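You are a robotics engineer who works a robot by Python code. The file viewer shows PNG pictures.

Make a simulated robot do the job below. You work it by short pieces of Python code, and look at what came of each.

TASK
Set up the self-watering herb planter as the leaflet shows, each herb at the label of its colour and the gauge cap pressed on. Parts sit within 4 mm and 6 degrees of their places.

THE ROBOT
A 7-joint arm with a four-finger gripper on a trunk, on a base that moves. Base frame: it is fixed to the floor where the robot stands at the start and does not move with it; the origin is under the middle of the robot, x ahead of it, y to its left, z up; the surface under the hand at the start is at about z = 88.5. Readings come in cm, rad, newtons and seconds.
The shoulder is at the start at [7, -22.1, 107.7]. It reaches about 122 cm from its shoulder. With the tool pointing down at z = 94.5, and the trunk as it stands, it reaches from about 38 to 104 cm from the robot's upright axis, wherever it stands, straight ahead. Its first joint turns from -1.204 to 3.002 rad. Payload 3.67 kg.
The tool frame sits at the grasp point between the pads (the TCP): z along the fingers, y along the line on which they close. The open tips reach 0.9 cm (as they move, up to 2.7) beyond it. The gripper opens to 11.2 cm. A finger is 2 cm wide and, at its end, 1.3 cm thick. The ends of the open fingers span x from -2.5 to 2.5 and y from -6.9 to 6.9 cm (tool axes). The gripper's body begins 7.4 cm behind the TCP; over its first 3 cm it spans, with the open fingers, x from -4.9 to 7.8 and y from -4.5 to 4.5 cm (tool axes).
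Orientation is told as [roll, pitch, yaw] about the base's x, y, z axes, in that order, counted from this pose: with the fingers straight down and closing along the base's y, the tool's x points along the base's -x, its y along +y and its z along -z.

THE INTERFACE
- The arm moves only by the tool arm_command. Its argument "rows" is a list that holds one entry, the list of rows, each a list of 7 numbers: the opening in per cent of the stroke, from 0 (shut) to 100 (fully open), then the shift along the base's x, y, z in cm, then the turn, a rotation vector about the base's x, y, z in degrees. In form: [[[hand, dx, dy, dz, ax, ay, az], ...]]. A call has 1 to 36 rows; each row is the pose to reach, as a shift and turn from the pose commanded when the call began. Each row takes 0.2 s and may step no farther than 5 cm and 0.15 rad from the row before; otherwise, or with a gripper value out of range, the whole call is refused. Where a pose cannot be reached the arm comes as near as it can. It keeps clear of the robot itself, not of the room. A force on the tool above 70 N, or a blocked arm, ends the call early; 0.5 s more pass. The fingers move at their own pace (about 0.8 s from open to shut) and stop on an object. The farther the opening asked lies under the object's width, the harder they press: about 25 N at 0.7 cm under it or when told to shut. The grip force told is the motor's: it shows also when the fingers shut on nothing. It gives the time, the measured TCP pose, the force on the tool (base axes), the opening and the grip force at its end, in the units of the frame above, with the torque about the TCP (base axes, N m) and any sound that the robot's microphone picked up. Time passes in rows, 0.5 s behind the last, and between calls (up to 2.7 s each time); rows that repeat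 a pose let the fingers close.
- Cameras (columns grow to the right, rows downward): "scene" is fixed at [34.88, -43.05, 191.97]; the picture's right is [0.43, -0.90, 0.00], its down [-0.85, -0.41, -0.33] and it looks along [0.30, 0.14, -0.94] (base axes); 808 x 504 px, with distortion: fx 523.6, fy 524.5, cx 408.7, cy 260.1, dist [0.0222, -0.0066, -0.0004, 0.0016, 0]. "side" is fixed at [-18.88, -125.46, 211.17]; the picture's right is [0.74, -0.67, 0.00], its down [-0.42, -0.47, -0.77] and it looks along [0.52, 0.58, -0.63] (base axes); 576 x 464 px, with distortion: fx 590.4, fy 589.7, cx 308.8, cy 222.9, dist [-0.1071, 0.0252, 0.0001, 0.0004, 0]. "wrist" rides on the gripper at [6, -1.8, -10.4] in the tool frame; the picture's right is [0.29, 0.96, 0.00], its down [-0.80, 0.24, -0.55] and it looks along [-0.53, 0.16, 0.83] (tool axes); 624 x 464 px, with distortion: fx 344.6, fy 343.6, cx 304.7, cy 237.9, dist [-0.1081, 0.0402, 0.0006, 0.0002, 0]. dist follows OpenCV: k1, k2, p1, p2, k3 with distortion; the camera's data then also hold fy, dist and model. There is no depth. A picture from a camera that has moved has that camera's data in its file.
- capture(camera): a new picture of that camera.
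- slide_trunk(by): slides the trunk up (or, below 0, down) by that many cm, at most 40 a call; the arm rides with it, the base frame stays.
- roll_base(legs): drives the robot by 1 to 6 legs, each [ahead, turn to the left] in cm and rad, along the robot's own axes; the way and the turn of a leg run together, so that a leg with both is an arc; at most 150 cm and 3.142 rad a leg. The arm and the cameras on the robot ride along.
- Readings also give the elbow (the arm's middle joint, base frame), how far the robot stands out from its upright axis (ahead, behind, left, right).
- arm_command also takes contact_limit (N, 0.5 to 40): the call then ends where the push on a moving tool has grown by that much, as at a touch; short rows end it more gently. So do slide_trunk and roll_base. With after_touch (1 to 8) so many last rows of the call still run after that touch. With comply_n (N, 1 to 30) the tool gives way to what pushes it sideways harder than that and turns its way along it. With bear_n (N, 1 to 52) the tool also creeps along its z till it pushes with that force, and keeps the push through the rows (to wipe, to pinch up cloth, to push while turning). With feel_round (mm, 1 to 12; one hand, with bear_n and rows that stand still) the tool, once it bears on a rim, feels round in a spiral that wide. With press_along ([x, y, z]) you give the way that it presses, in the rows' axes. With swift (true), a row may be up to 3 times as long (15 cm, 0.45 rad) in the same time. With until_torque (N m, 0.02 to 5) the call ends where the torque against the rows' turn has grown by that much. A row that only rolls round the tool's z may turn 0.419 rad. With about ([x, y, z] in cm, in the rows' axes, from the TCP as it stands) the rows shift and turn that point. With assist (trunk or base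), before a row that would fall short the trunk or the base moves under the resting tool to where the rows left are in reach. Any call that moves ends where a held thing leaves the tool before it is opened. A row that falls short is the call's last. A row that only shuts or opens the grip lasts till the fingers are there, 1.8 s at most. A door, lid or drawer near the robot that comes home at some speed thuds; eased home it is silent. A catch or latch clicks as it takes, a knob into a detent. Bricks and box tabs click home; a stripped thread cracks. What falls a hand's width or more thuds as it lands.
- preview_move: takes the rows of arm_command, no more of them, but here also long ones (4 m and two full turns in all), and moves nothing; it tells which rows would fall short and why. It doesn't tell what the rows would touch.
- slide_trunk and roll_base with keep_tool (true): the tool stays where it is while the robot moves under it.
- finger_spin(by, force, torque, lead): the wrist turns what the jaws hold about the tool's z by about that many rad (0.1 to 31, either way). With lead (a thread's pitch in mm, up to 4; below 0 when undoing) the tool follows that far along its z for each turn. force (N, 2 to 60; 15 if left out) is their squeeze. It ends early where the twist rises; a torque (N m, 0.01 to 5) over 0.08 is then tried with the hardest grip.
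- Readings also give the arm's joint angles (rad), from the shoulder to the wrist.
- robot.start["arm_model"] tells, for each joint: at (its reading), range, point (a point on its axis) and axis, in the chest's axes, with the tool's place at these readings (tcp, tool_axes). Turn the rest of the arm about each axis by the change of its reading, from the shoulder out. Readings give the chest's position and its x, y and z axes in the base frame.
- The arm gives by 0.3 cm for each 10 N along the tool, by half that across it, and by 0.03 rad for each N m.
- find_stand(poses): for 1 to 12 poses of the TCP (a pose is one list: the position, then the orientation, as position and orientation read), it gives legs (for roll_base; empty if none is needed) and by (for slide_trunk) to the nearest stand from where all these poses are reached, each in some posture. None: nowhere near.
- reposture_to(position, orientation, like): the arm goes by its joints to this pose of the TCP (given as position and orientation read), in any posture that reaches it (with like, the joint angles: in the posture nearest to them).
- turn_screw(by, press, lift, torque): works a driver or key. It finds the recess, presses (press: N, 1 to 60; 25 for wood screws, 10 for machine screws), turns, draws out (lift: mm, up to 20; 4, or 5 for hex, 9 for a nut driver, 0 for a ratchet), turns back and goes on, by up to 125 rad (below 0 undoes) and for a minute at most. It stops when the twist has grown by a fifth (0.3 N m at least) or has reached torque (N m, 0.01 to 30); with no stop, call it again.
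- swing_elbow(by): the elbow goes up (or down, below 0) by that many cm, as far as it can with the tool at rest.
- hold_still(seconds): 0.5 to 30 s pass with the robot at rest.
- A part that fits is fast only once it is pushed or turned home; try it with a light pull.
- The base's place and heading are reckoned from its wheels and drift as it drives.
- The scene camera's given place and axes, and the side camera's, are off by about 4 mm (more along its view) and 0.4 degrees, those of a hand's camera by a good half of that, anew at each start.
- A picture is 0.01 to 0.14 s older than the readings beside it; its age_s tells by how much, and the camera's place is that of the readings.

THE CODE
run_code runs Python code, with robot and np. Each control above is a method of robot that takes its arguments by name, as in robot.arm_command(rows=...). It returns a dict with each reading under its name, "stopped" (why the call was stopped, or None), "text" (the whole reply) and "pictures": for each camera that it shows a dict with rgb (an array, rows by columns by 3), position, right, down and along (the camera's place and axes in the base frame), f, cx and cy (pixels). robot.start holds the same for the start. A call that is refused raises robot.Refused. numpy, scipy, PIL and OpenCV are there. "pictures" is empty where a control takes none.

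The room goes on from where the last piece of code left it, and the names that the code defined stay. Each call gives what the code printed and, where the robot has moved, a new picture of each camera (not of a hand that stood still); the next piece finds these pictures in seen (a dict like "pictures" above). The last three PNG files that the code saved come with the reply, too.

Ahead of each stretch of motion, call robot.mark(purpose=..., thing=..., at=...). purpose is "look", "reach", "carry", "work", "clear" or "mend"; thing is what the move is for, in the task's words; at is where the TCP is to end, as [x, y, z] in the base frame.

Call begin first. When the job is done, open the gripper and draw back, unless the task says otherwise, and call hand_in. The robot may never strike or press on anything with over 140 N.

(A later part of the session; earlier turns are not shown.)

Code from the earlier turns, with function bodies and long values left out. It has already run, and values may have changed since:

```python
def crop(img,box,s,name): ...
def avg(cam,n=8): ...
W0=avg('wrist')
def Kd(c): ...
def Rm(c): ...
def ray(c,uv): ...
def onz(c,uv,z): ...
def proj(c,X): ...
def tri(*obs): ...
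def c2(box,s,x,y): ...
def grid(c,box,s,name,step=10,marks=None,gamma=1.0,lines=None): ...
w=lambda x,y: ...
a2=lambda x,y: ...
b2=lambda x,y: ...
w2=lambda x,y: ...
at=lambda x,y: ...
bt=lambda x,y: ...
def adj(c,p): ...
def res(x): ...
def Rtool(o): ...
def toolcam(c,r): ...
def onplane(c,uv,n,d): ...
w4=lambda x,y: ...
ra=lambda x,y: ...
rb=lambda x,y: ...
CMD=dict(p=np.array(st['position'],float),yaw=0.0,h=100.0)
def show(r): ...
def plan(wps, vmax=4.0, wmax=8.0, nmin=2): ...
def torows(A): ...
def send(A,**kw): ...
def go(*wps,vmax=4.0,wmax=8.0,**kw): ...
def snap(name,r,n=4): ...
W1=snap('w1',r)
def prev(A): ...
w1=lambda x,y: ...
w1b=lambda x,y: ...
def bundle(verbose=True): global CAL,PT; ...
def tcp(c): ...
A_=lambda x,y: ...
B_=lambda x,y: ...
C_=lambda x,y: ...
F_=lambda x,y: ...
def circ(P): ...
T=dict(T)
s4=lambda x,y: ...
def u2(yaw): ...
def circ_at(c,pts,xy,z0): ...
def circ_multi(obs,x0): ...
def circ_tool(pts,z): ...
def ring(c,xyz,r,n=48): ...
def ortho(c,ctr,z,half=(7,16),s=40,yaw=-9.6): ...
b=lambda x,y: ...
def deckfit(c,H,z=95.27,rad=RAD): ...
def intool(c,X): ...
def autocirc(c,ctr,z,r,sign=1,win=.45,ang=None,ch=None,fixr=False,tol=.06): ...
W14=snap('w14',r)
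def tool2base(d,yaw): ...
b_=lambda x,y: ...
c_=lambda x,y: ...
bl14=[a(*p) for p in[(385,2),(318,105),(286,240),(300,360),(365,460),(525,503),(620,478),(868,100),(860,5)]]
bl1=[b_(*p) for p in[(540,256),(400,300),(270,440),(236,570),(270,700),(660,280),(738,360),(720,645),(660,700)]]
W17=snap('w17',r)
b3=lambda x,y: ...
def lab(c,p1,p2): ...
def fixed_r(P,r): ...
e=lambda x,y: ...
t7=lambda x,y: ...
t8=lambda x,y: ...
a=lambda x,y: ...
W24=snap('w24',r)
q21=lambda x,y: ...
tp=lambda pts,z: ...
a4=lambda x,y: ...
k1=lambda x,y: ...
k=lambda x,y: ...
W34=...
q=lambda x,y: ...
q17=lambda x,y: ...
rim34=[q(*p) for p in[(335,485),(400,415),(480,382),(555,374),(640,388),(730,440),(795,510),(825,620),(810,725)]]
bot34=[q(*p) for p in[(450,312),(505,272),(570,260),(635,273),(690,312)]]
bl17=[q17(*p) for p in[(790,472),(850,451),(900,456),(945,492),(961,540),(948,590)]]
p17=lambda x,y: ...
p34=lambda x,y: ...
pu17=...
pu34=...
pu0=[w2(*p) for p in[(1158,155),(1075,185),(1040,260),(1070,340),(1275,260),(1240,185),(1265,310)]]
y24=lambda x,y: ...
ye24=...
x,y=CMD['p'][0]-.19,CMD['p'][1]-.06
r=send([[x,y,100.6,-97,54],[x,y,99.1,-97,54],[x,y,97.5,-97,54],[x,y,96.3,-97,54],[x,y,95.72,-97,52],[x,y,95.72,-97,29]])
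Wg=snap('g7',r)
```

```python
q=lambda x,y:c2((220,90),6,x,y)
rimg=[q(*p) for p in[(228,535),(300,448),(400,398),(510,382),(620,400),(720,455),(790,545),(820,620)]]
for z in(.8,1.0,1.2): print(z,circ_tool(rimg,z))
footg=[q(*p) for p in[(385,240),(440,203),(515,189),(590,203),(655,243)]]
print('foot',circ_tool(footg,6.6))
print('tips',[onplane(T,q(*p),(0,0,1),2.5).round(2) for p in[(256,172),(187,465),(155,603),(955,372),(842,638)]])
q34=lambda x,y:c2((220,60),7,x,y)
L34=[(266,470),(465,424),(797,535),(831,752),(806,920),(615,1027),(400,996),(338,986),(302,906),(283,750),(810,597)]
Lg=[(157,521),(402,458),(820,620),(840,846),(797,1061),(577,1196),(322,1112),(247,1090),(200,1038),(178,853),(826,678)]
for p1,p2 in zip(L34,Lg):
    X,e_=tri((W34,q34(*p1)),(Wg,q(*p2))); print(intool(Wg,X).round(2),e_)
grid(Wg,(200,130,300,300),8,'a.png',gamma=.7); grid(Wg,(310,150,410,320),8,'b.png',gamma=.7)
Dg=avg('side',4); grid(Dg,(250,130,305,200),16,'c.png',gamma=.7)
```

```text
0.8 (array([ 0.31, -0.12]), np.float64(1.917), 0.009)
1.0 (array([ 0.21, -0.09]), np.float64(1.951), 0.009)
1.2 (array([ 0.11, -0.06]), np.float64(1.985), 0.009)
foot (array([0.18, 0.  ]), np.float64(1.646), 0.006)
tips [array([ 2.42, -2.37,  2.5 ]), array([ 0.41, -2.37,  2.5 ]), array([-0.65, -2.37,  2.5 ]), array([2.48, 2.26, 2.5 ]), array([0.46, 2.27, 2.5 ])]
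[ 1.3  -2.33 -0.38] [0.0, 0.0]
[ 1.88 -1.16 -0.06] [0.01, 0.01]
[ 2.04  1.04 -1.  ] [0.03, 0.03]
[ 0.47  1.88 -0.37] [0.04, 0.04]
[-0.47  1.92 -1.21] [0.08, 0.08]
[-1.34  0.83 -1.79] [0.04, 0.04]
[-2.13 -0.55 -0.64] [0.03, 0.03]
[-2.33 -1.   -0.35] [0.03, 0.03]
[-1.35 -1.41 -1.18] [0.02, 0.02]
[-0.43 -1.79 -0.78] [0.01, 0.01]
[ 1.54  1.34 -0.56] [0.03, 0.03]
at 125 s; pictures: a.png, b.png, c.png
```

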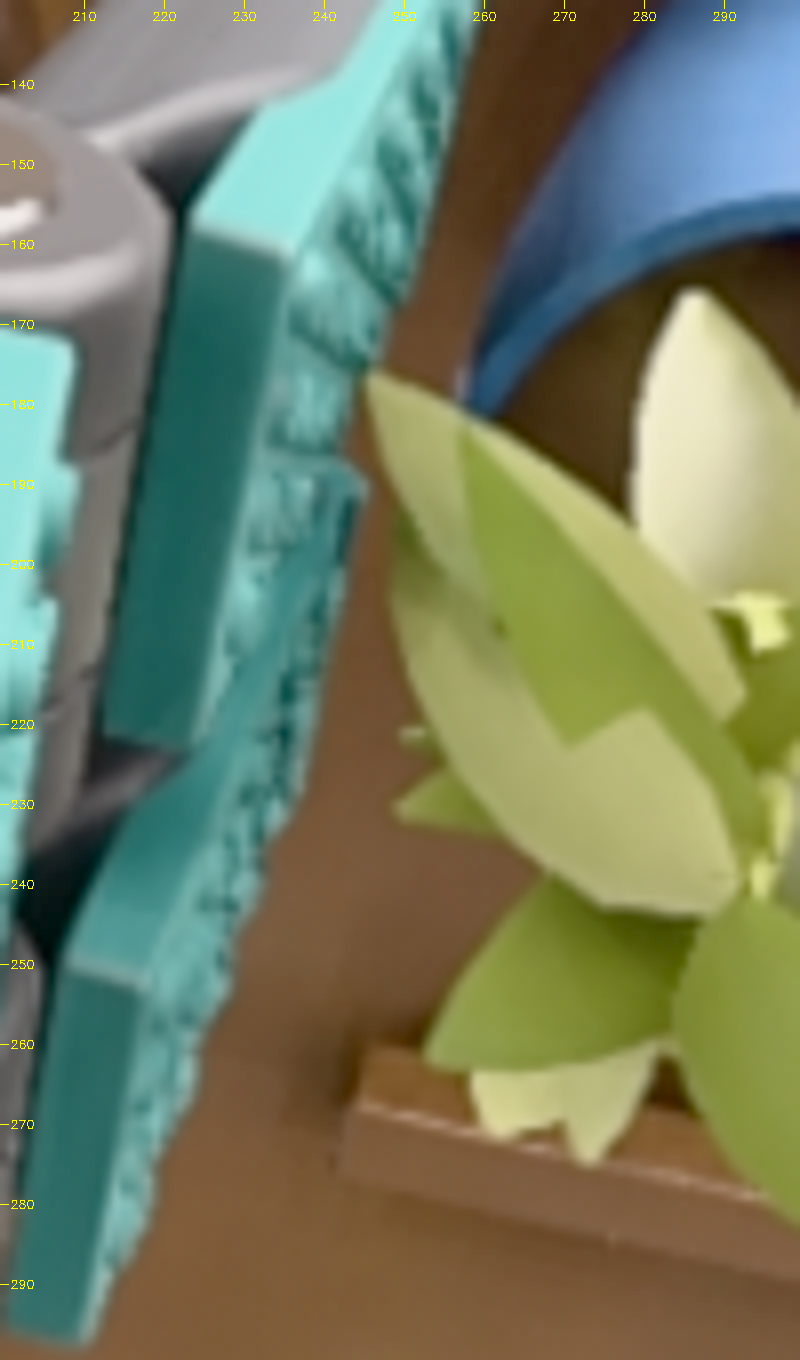

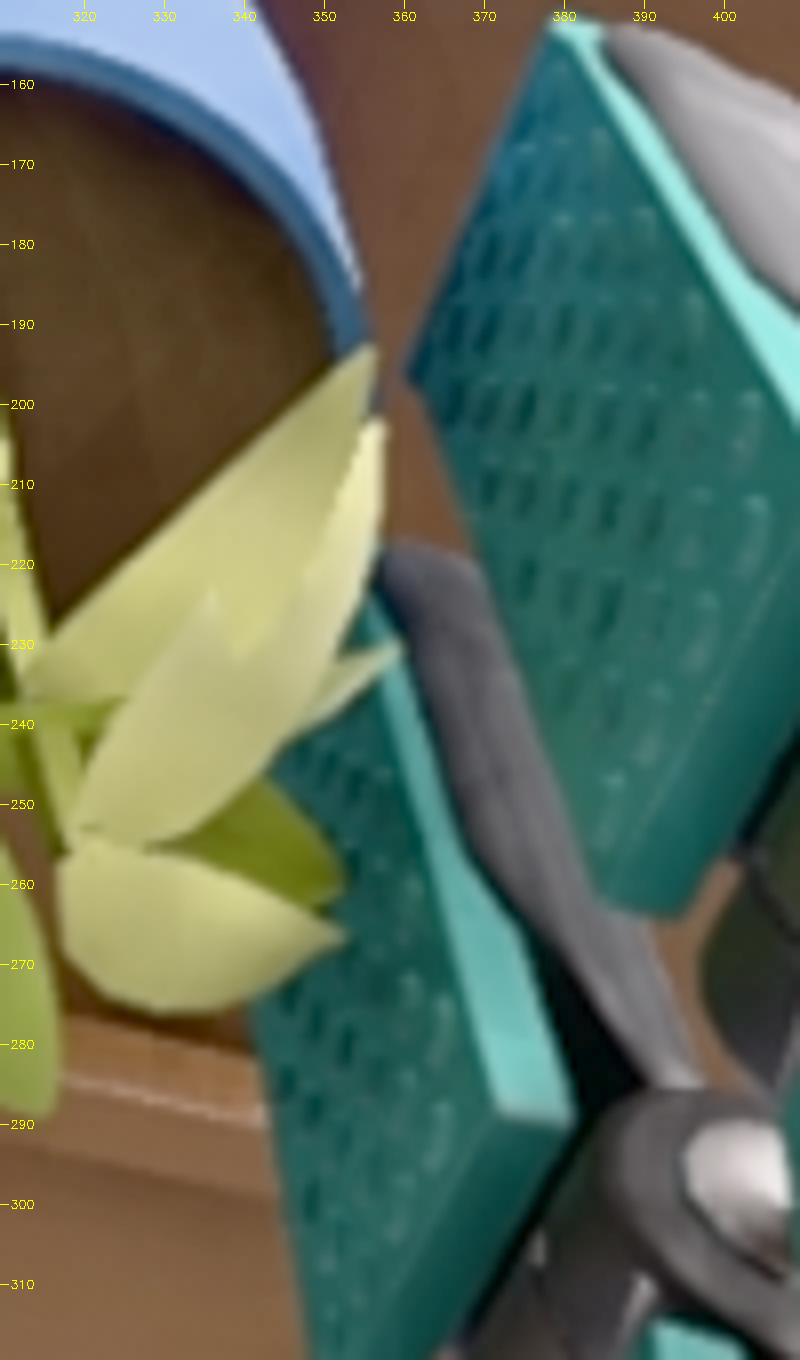

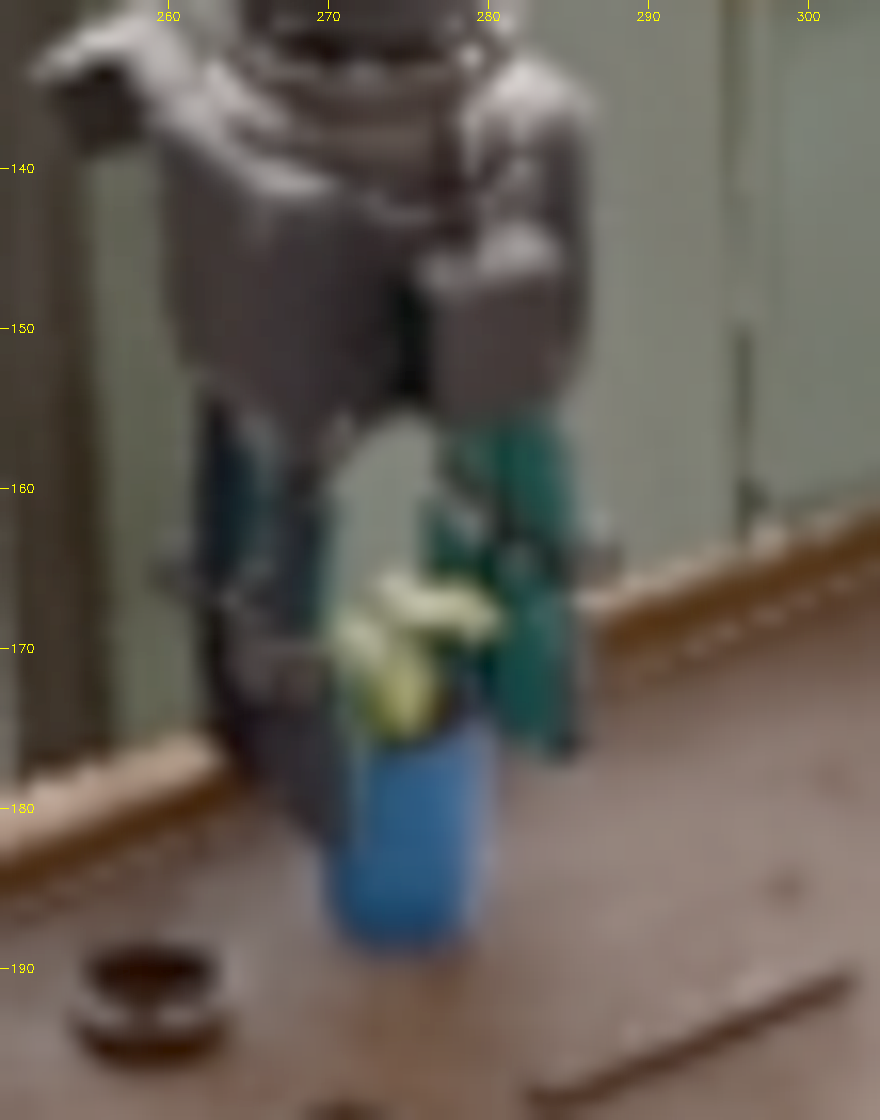

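```python
robot.mark(purpose='carry',thing='blue herb (sage)',at=[61.3,-57.95,99.7])
r=send([[x,y,95.72,-97,37],[x,y,96.4,-97,37],[x,y,97.6,-97,37],[x,y,99.2,-97,37],[x,y,100.2,-97,37]])
W35=snap('w35',r); print(tcp(W35))
grid(W35,(220,90,400,330),6,'a.png')
Dg=avg('side',4); grid(Dg,(250,130,305,200),16,'c.png',gamma=.7)
```

```text
pos [84.85, 6.93, 100.27] ori [ -0.17   0.06 -96.94] F [0.3, 0.4, 0.2] T [-0.01, -0.02, 0.01] w 4.67 gf 16.3 q [2.389, -0.237, 0.274, 1.288, -0.021, -1.077, 2.063] stop None | cmd [ 84.91   7.04 100.2 ] -97.0
  > joints allow a turn about the tool's z of: [0.175, -5.585]
w35 cam in tool [  5.98  -1.77 -10.17]
(array([ 84.87,   6.9 , 100.04]), array([ -0.22,   0.01, -96.92]))
at 127 s; pictures: scene, wrist, side, a.png, c.png
```

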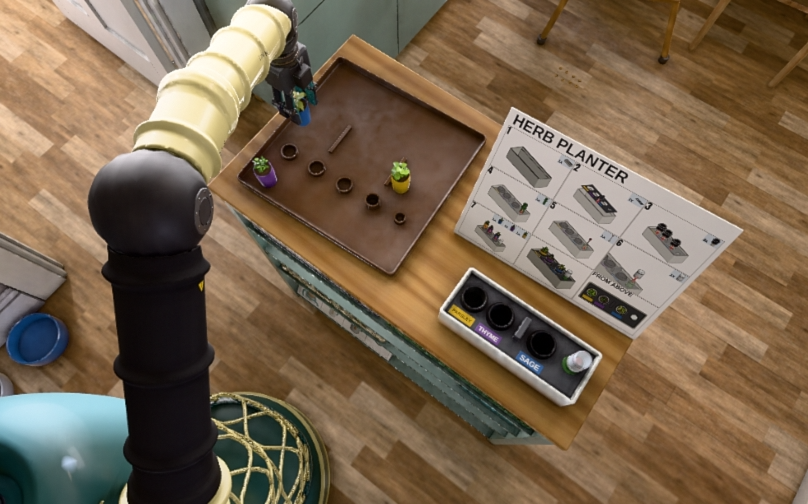

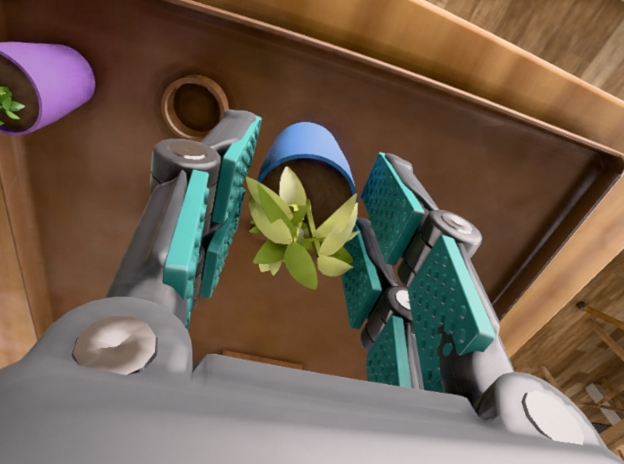

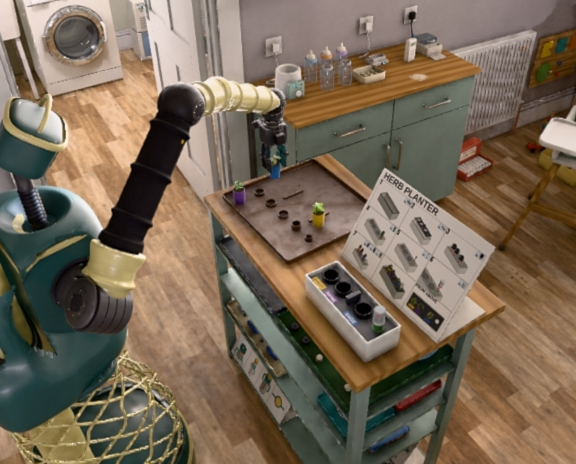

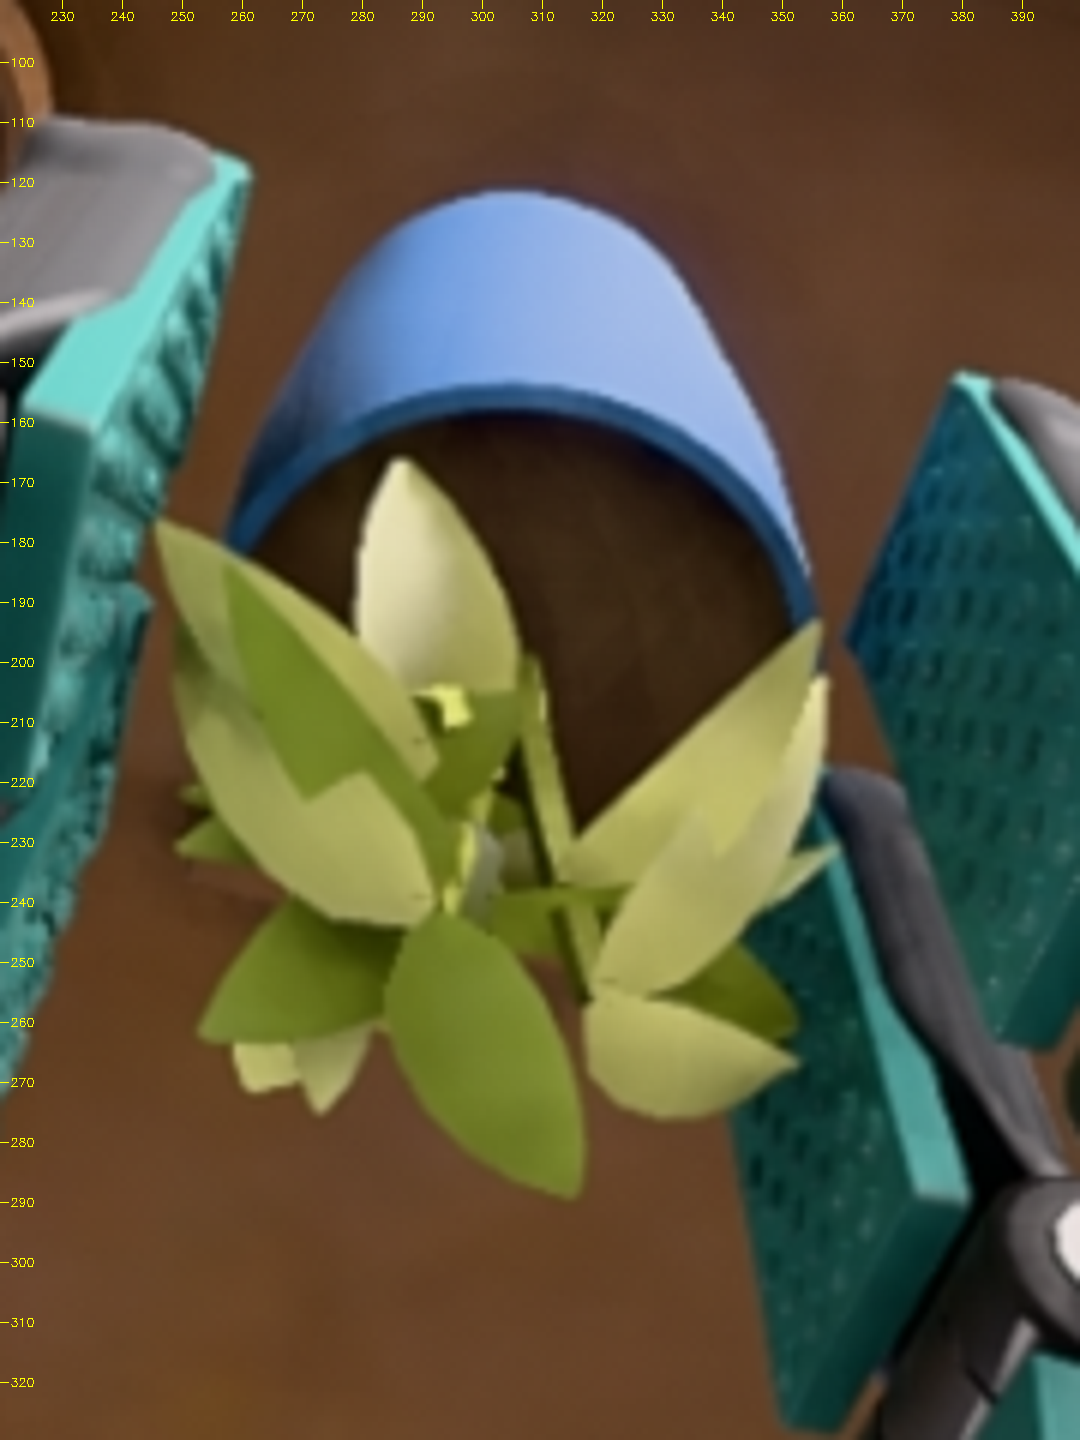

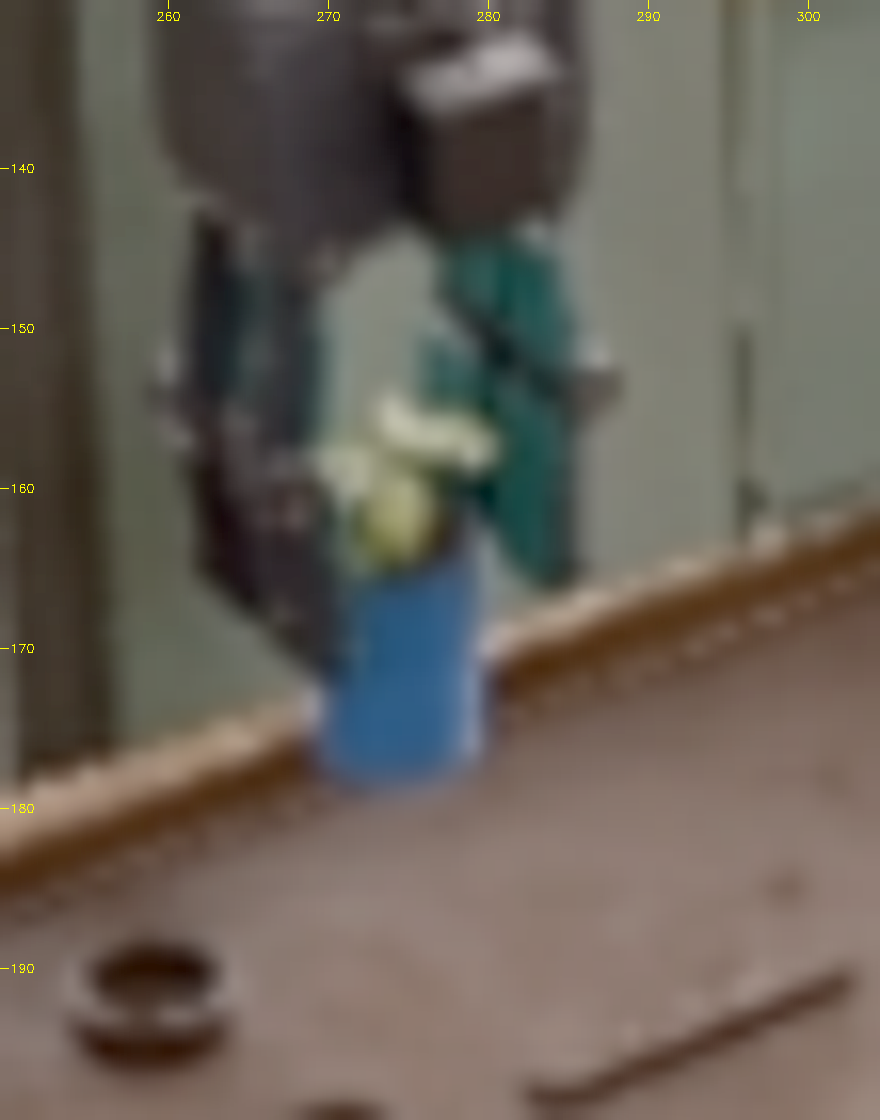

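```python
X,Y=61.25,-58.08
A=plan([(83.5,4.5,105,-97,37),(72,-22,108,-98,37),(62.2,-53,107.5,-99.6,37),(X,Y,104.0,-99.6,37)],vmax=4)
t=prev(A); print(len(A),t); print(A[-6:,:3].round(1).tolist())
if 'every row' in t:
    r=send(A); W36=snap('w36',r); print(tcp(W36))
    grid(W36,(220,60,400,300),6,'a.png',gamma=.6)
    D36=avg('side',3); grid(D36,(335,265,405,340),14,'c.png',gamma=.7)
```

```text
21 every row is in reach
[[64.5, -44.3, 107.8], [63.4, -48.0, 107.7], [62.5, -51.7, 107.6], [61.7, -55.2, 106.5], [61.4, -57.1, 104.8], [61.2, -58.1, 104.0]]
pos [61.09, -58.19, 103.88] ori [ -0.11  -0.17 -99.41] F [0.5, 0.0, -0.9] T [0.0, -0.02, -0.01] w 4.67 gf 15.5 q [2.896, 0.487, -0.346, 1.812, -0.438, -0.958, 1.515] stop None | cmd [ 61.25 -58.08 104.  ] -99.6
  > joints allow a turn about the tool's z of: [2.618, -4.712]
w36 cam in tool [  5.98  -1.68 -10.17]
(array([ 61.22, -58.23, 103.65]), array([ -0.12,  -0.16, -99.28]))
at 132 s; pictures: scene, wrist, side, a.png, c.png
```

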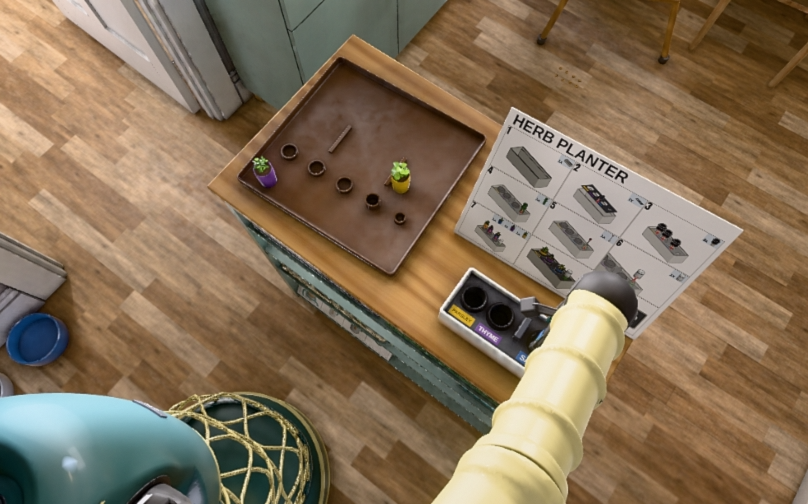

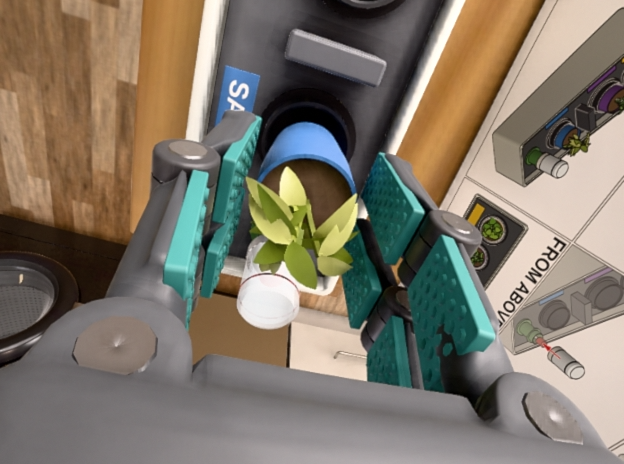

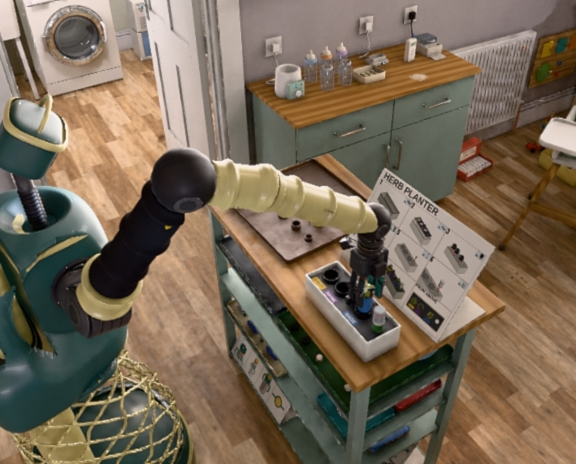

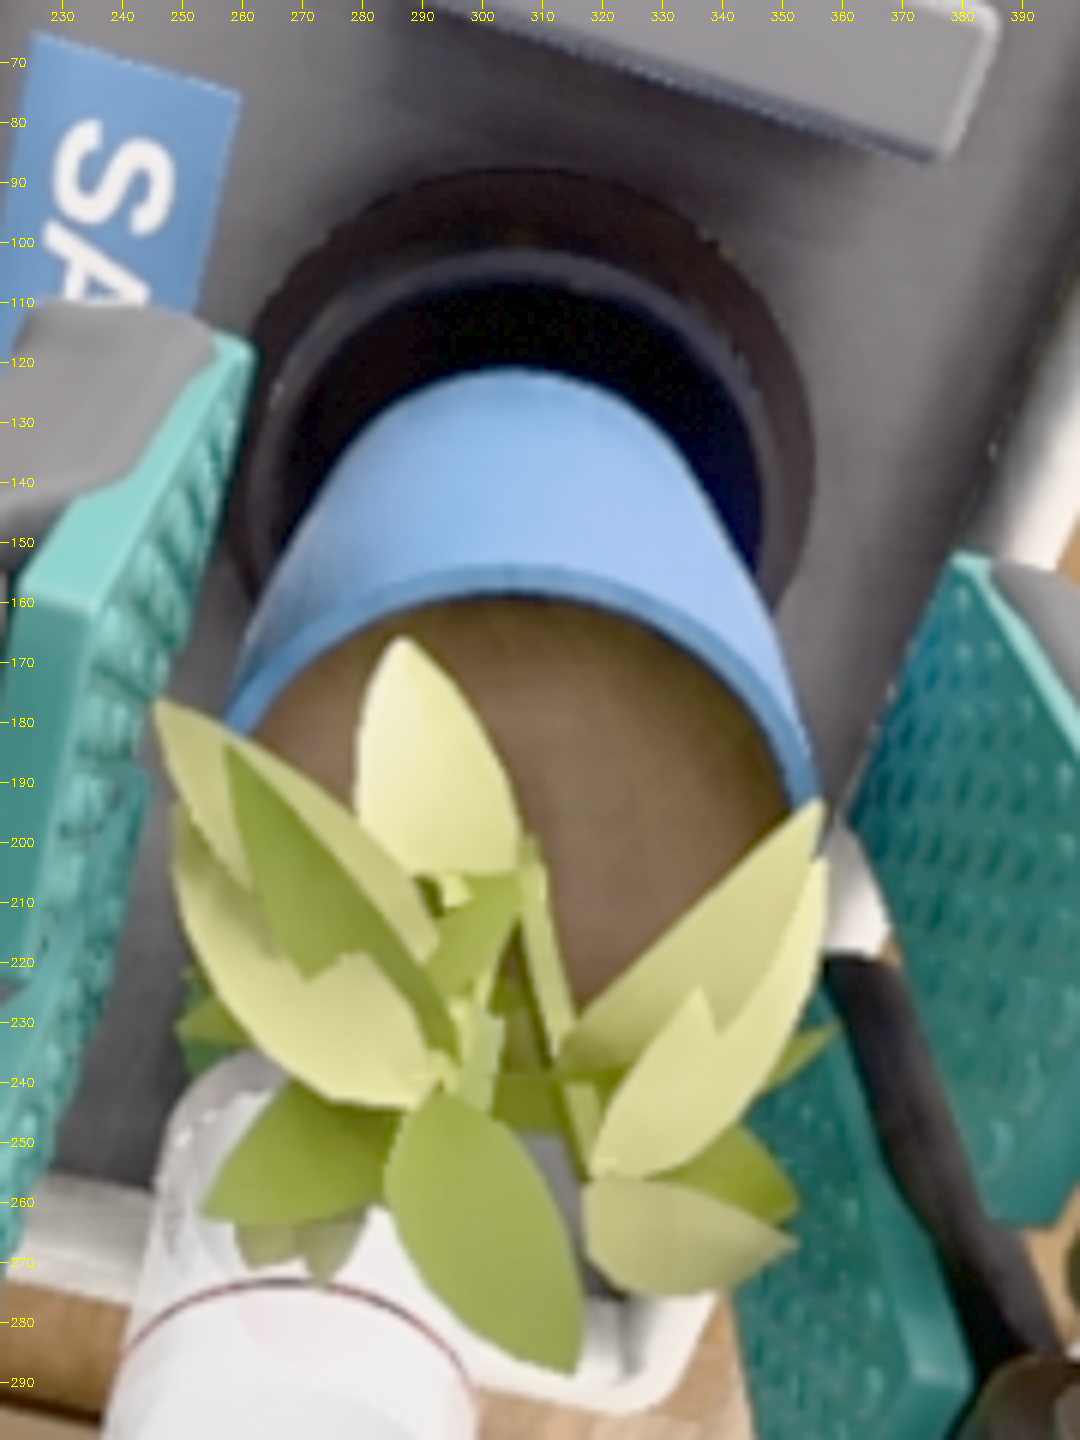

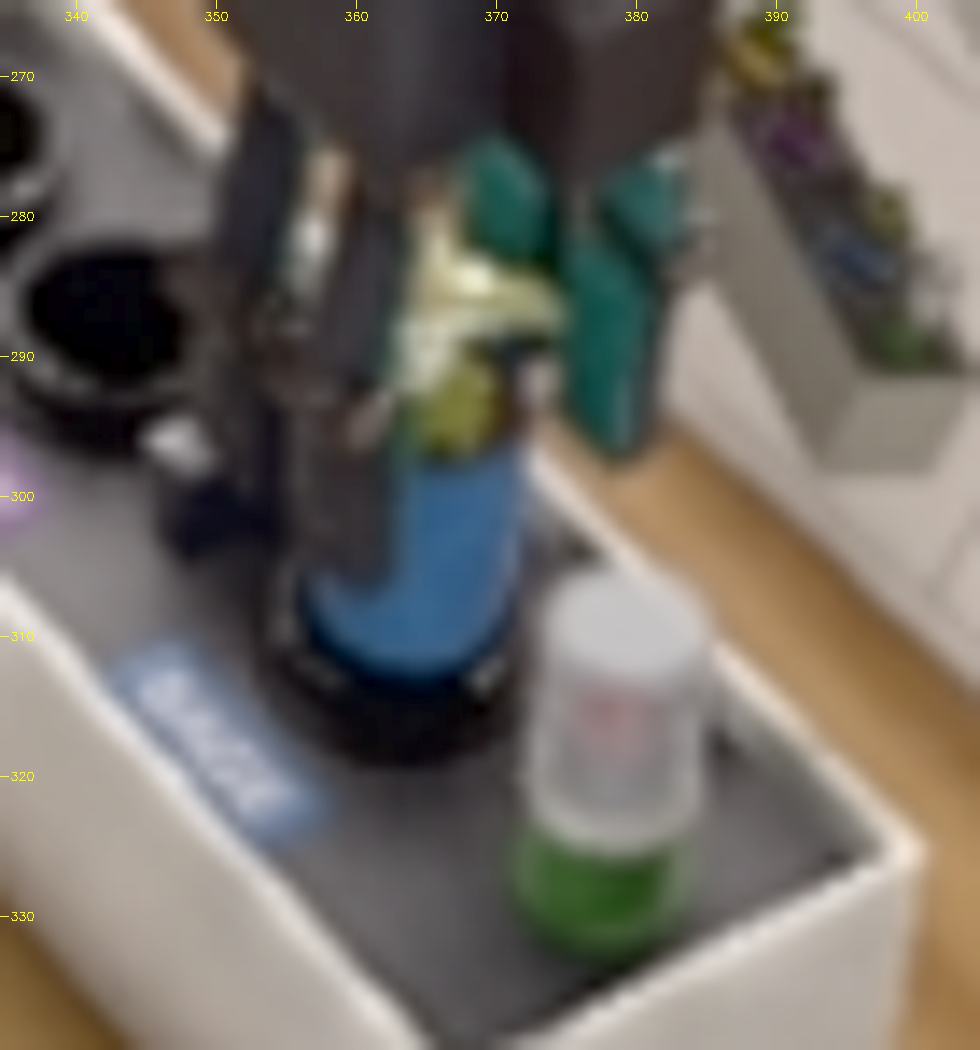

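```python
q=lambda x,y:c2((220,60),6,x,y); z36=tcp(W36)[0][2]+.05
P_=tp([(515,280),(420,297),(335,358),(288,440),(610,300),(700,365),(752,450),(763,520)],z36-96.4); print('mouth',circ(P_)); m=fixed_r(P_,2.06)[0]; print(m)
P_=tp([(515,168),(400,190),(290,275),(640,195),(745,275),(815,450)],z36-95.4); print('collar',circ(P_),fixed_r(P_,2.75)[0])
d=tool2base(m-np.array([.2,-.08]),-99.6); print(d)
if np.linalg.norm(d)<.35:
    x,y=CMD['p'][:2]+d*.8
    zs=[103.5,103,102.5,102,101.5,101,100.6,100.3,100.05,99.8,99.6,99.4,99.2]
    r=send([[x,y,z,-99.6,37] for z in zs],contact_limit=3.5)
    W37=snap('w37',r); print(tcp(W37))
    grid(W37,(220,60,400,300),6,'a.png',gamma=.6)
    D37=avg('side',3); grid(D37,(335,265,405,340),14,'c.png',gamma=.7)
```

```text
mouth (array([ 0.22, -0.02]), np.float64(2.154), 0.016)
[ 0.34 -0.03]
collar (array([ 0.37, -0.05]), np.float64(2.726), 0.013) [ 0.34 -0.05]
[0.08 0.13]
pos [61.24, -58.14, 99.21] ori [ -0.11  -0.17 -99.41] F [-0.2, -0.6, -0.5] T [-0.01, 0.01, -0.01] w 4.67 gf 14.5 q [2.847, 0.504, -0.349, 1.841, -0.456, -0.88, 1.529] stop stopped in row 13: the force on the tool changed by as much as was asked; the commanded pose now lies on the row's line, as far along as the tool got | cmd [ 61.24 -58.14  99.21] -99.40817745519783
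  > joints allow a turn about the tool's z of: [2.793, -5.061]
  > stopped in row 13: the force on the tool changed by as much as was asked; the commanded pose now lies on the row's line, as far along as the tool got
w37 cam in tool [  5.94  -1.95 -10.44]
(array([ 61.09, -58.14,  99.24]), array([ -0.17,  -0.01, -99.3 ]))
at 135 s; pictures: scene, wrist, side, a.png, c.png
```

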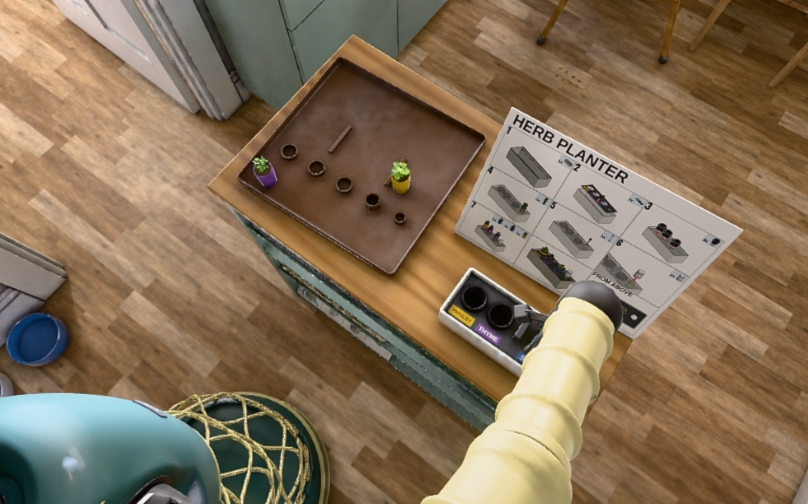

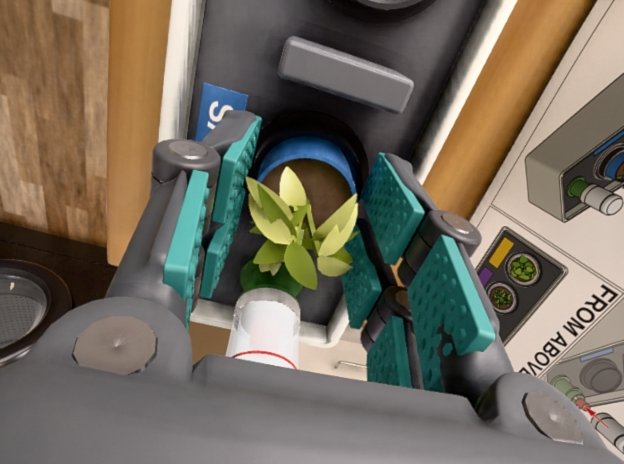

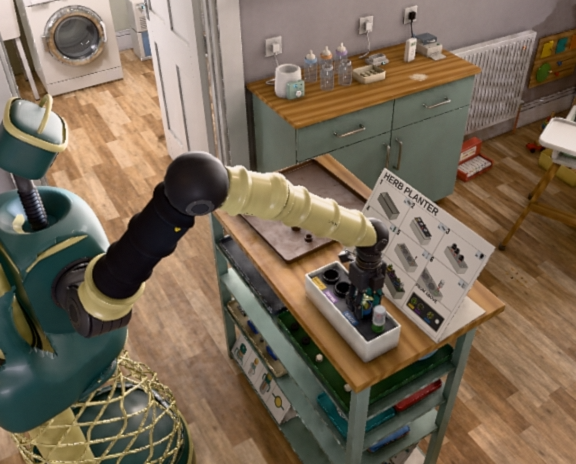

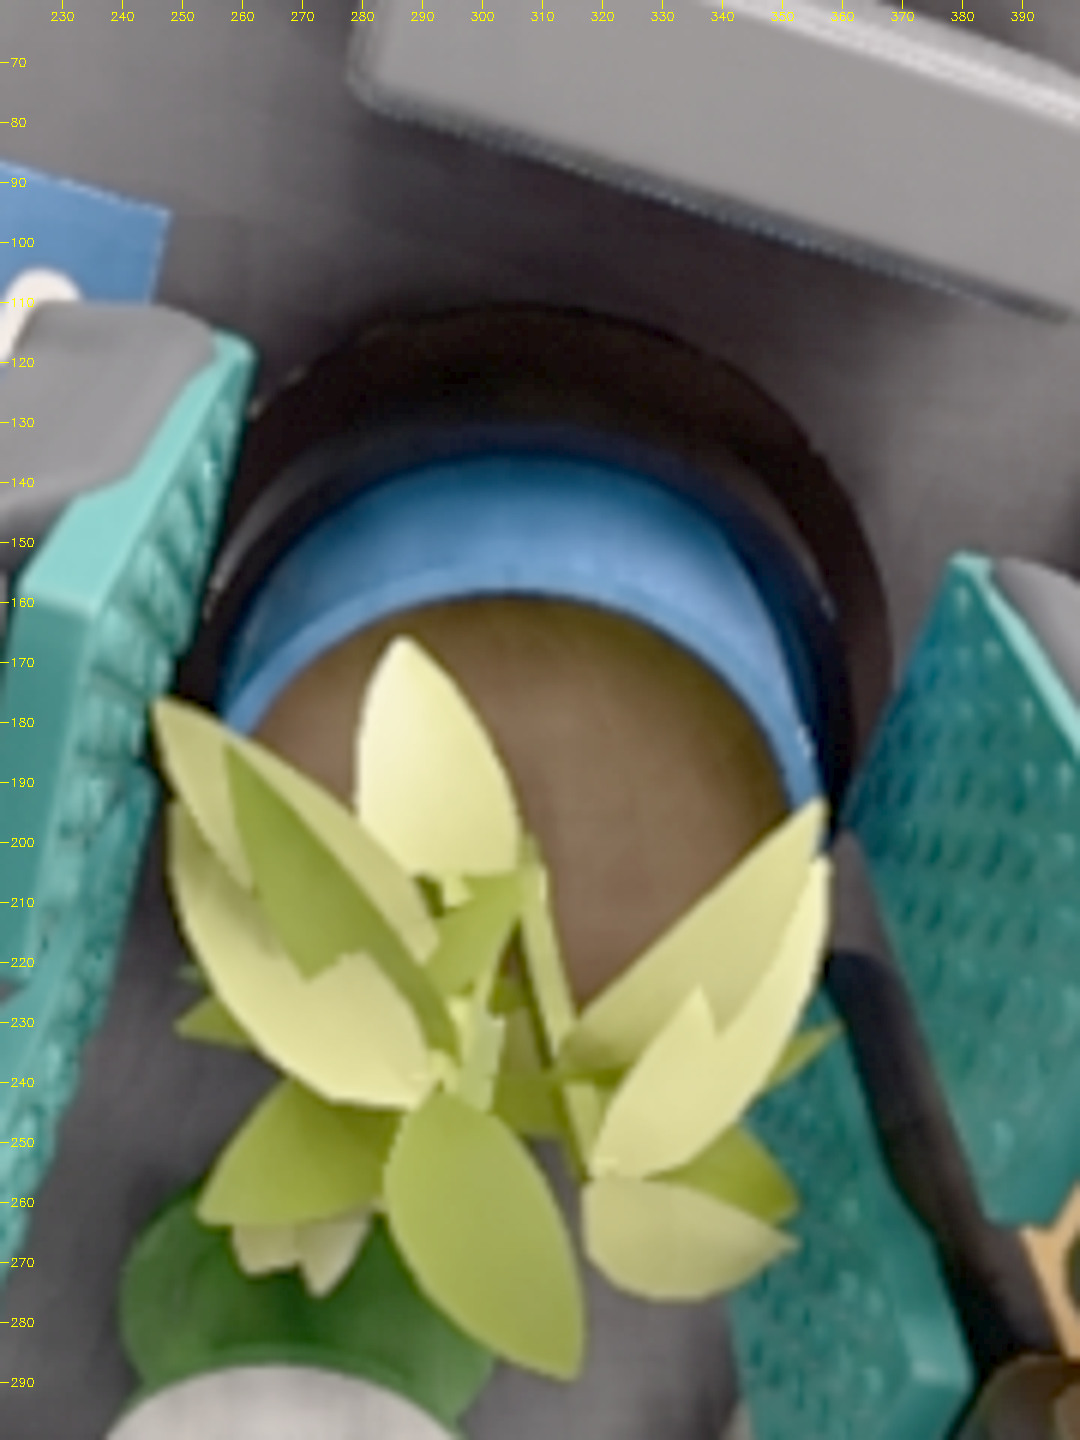

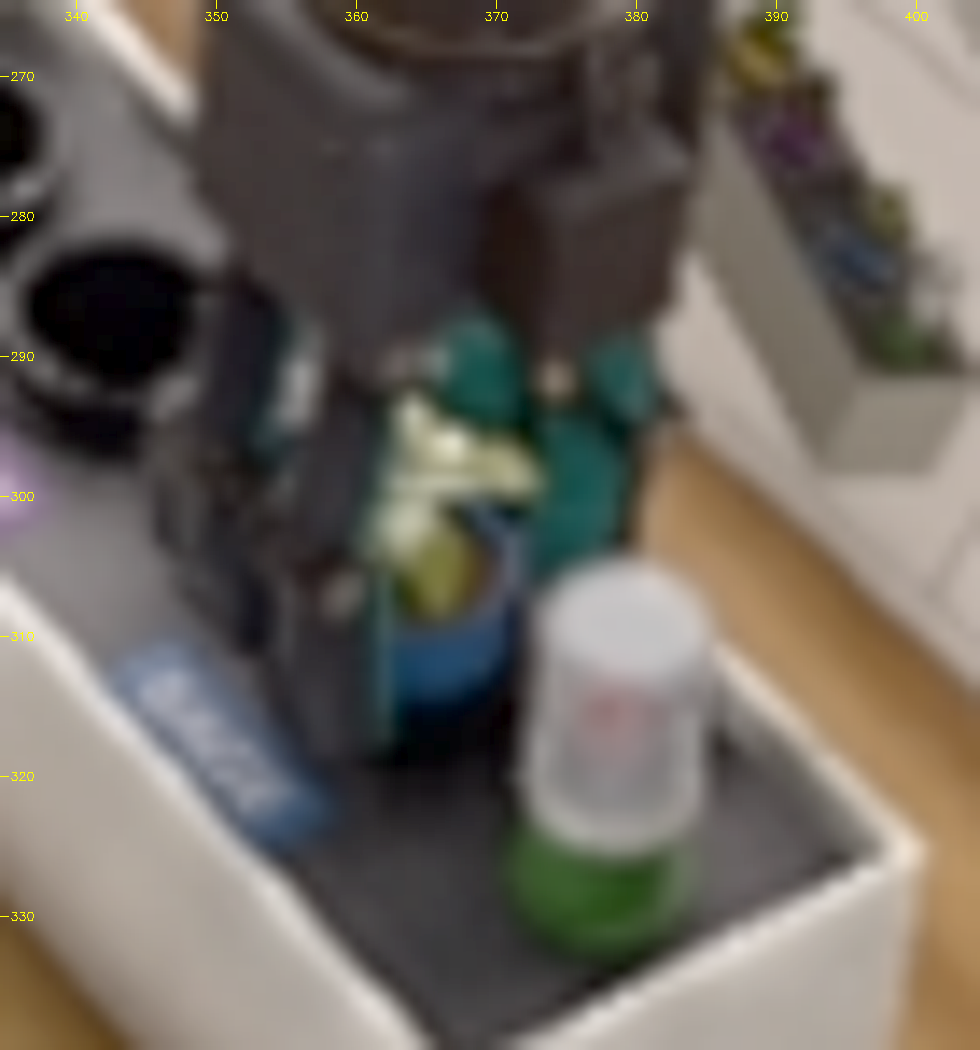

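```python
CMD['p']=np.array([x,y,99.3]); CMD['yaw']=-99.6
robot.mark(purpose='clear',thing='blue herb (sage)',at=[x,y,105.5])
r=send([[x,y,99.3,-99.6,53],[x,y,100.1,-99.6,54],[x,y,101.7,-99.6,54],[x,y,103.6,-99.6,54],[x,y+.1,105.4,-99.6,54]])
W38=snap('w38',r); print(tcp(W38))
dz=(tcp(W38)[0][2]+.2+r['position'][2]+.04)/2-CMD['p'][2]; print('dz',dz); CMD['p'][2]+=dz
robot.mark(purpose='reach',thing='purple herb (thyme)',at=[70.3,8.15,95.7])
A=plan([(62.3,-50,106.5,-99.3,54),(69.3,3,105.5,-97,54),(70.35,8.15,101.6,-97,54)],vmax=4.6)
t=prev(A); print(len(A),t)
if 'every row' in t:
    r=send(A); W39=snap('w39',r); print(tcp(W39))
    grid(W39,(220,60,400,260),7,'a.png',gamma=.9)
    grid(W38,(220,60,400,300),5,'b.png',gamma=.7)
    D39=avg('side',3); grid(D39,(335,285,405,345),14,'c.png',gamma=.7)
```

```text
pos [61.16, -57.81, 105.35] ori [ -0.11  -0.06 -99.41] F [0.0, -0.5, 1.5] T [0.01, -0.04, 0.03] w 6.04 gf 0.1 q [2.909, 0.475, -0.342, 1.803, -0.426, -0.983, 1.511] stop None | cmd [ 61.31 -57.88 105.4 ] -99.6
  > joints allow a turn about the tool's z of: [2.618, -4.538]
w38 cam in tool [  5.99  -1.66 -10.2 ]
(array([ 61.3 , -57.83, 105.15]), array([ -0.08,   0.01, -99.41]))
dz -0.031939488210880995
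17 every row is in reach
pos [70.3, 7.98, 101.48] ori [ -0.17  -0.06 -97.06] F [-0.9, 0.0, 0.0] T [0.03, -0.03, 0.01] w 6.04 gf 0.0 q [2.635, -0.206, 0.407, 1.689, -0.037, -0.911, 2.171] stop None | cmd [ 70.35   8.15 101.6 ] -97.0
  > joints allow a turn about the tool's z of: [0.175, -5.934]
w39 cam in tool [  6.13  -1.75 -10.19]
(array([ 70.38,   8.09, 101.28]), array([ -0.1 ,  -0.11, -97.08]))
at 141 s; pictures: scene, wrist, side, a.png, b.png, c.png
```

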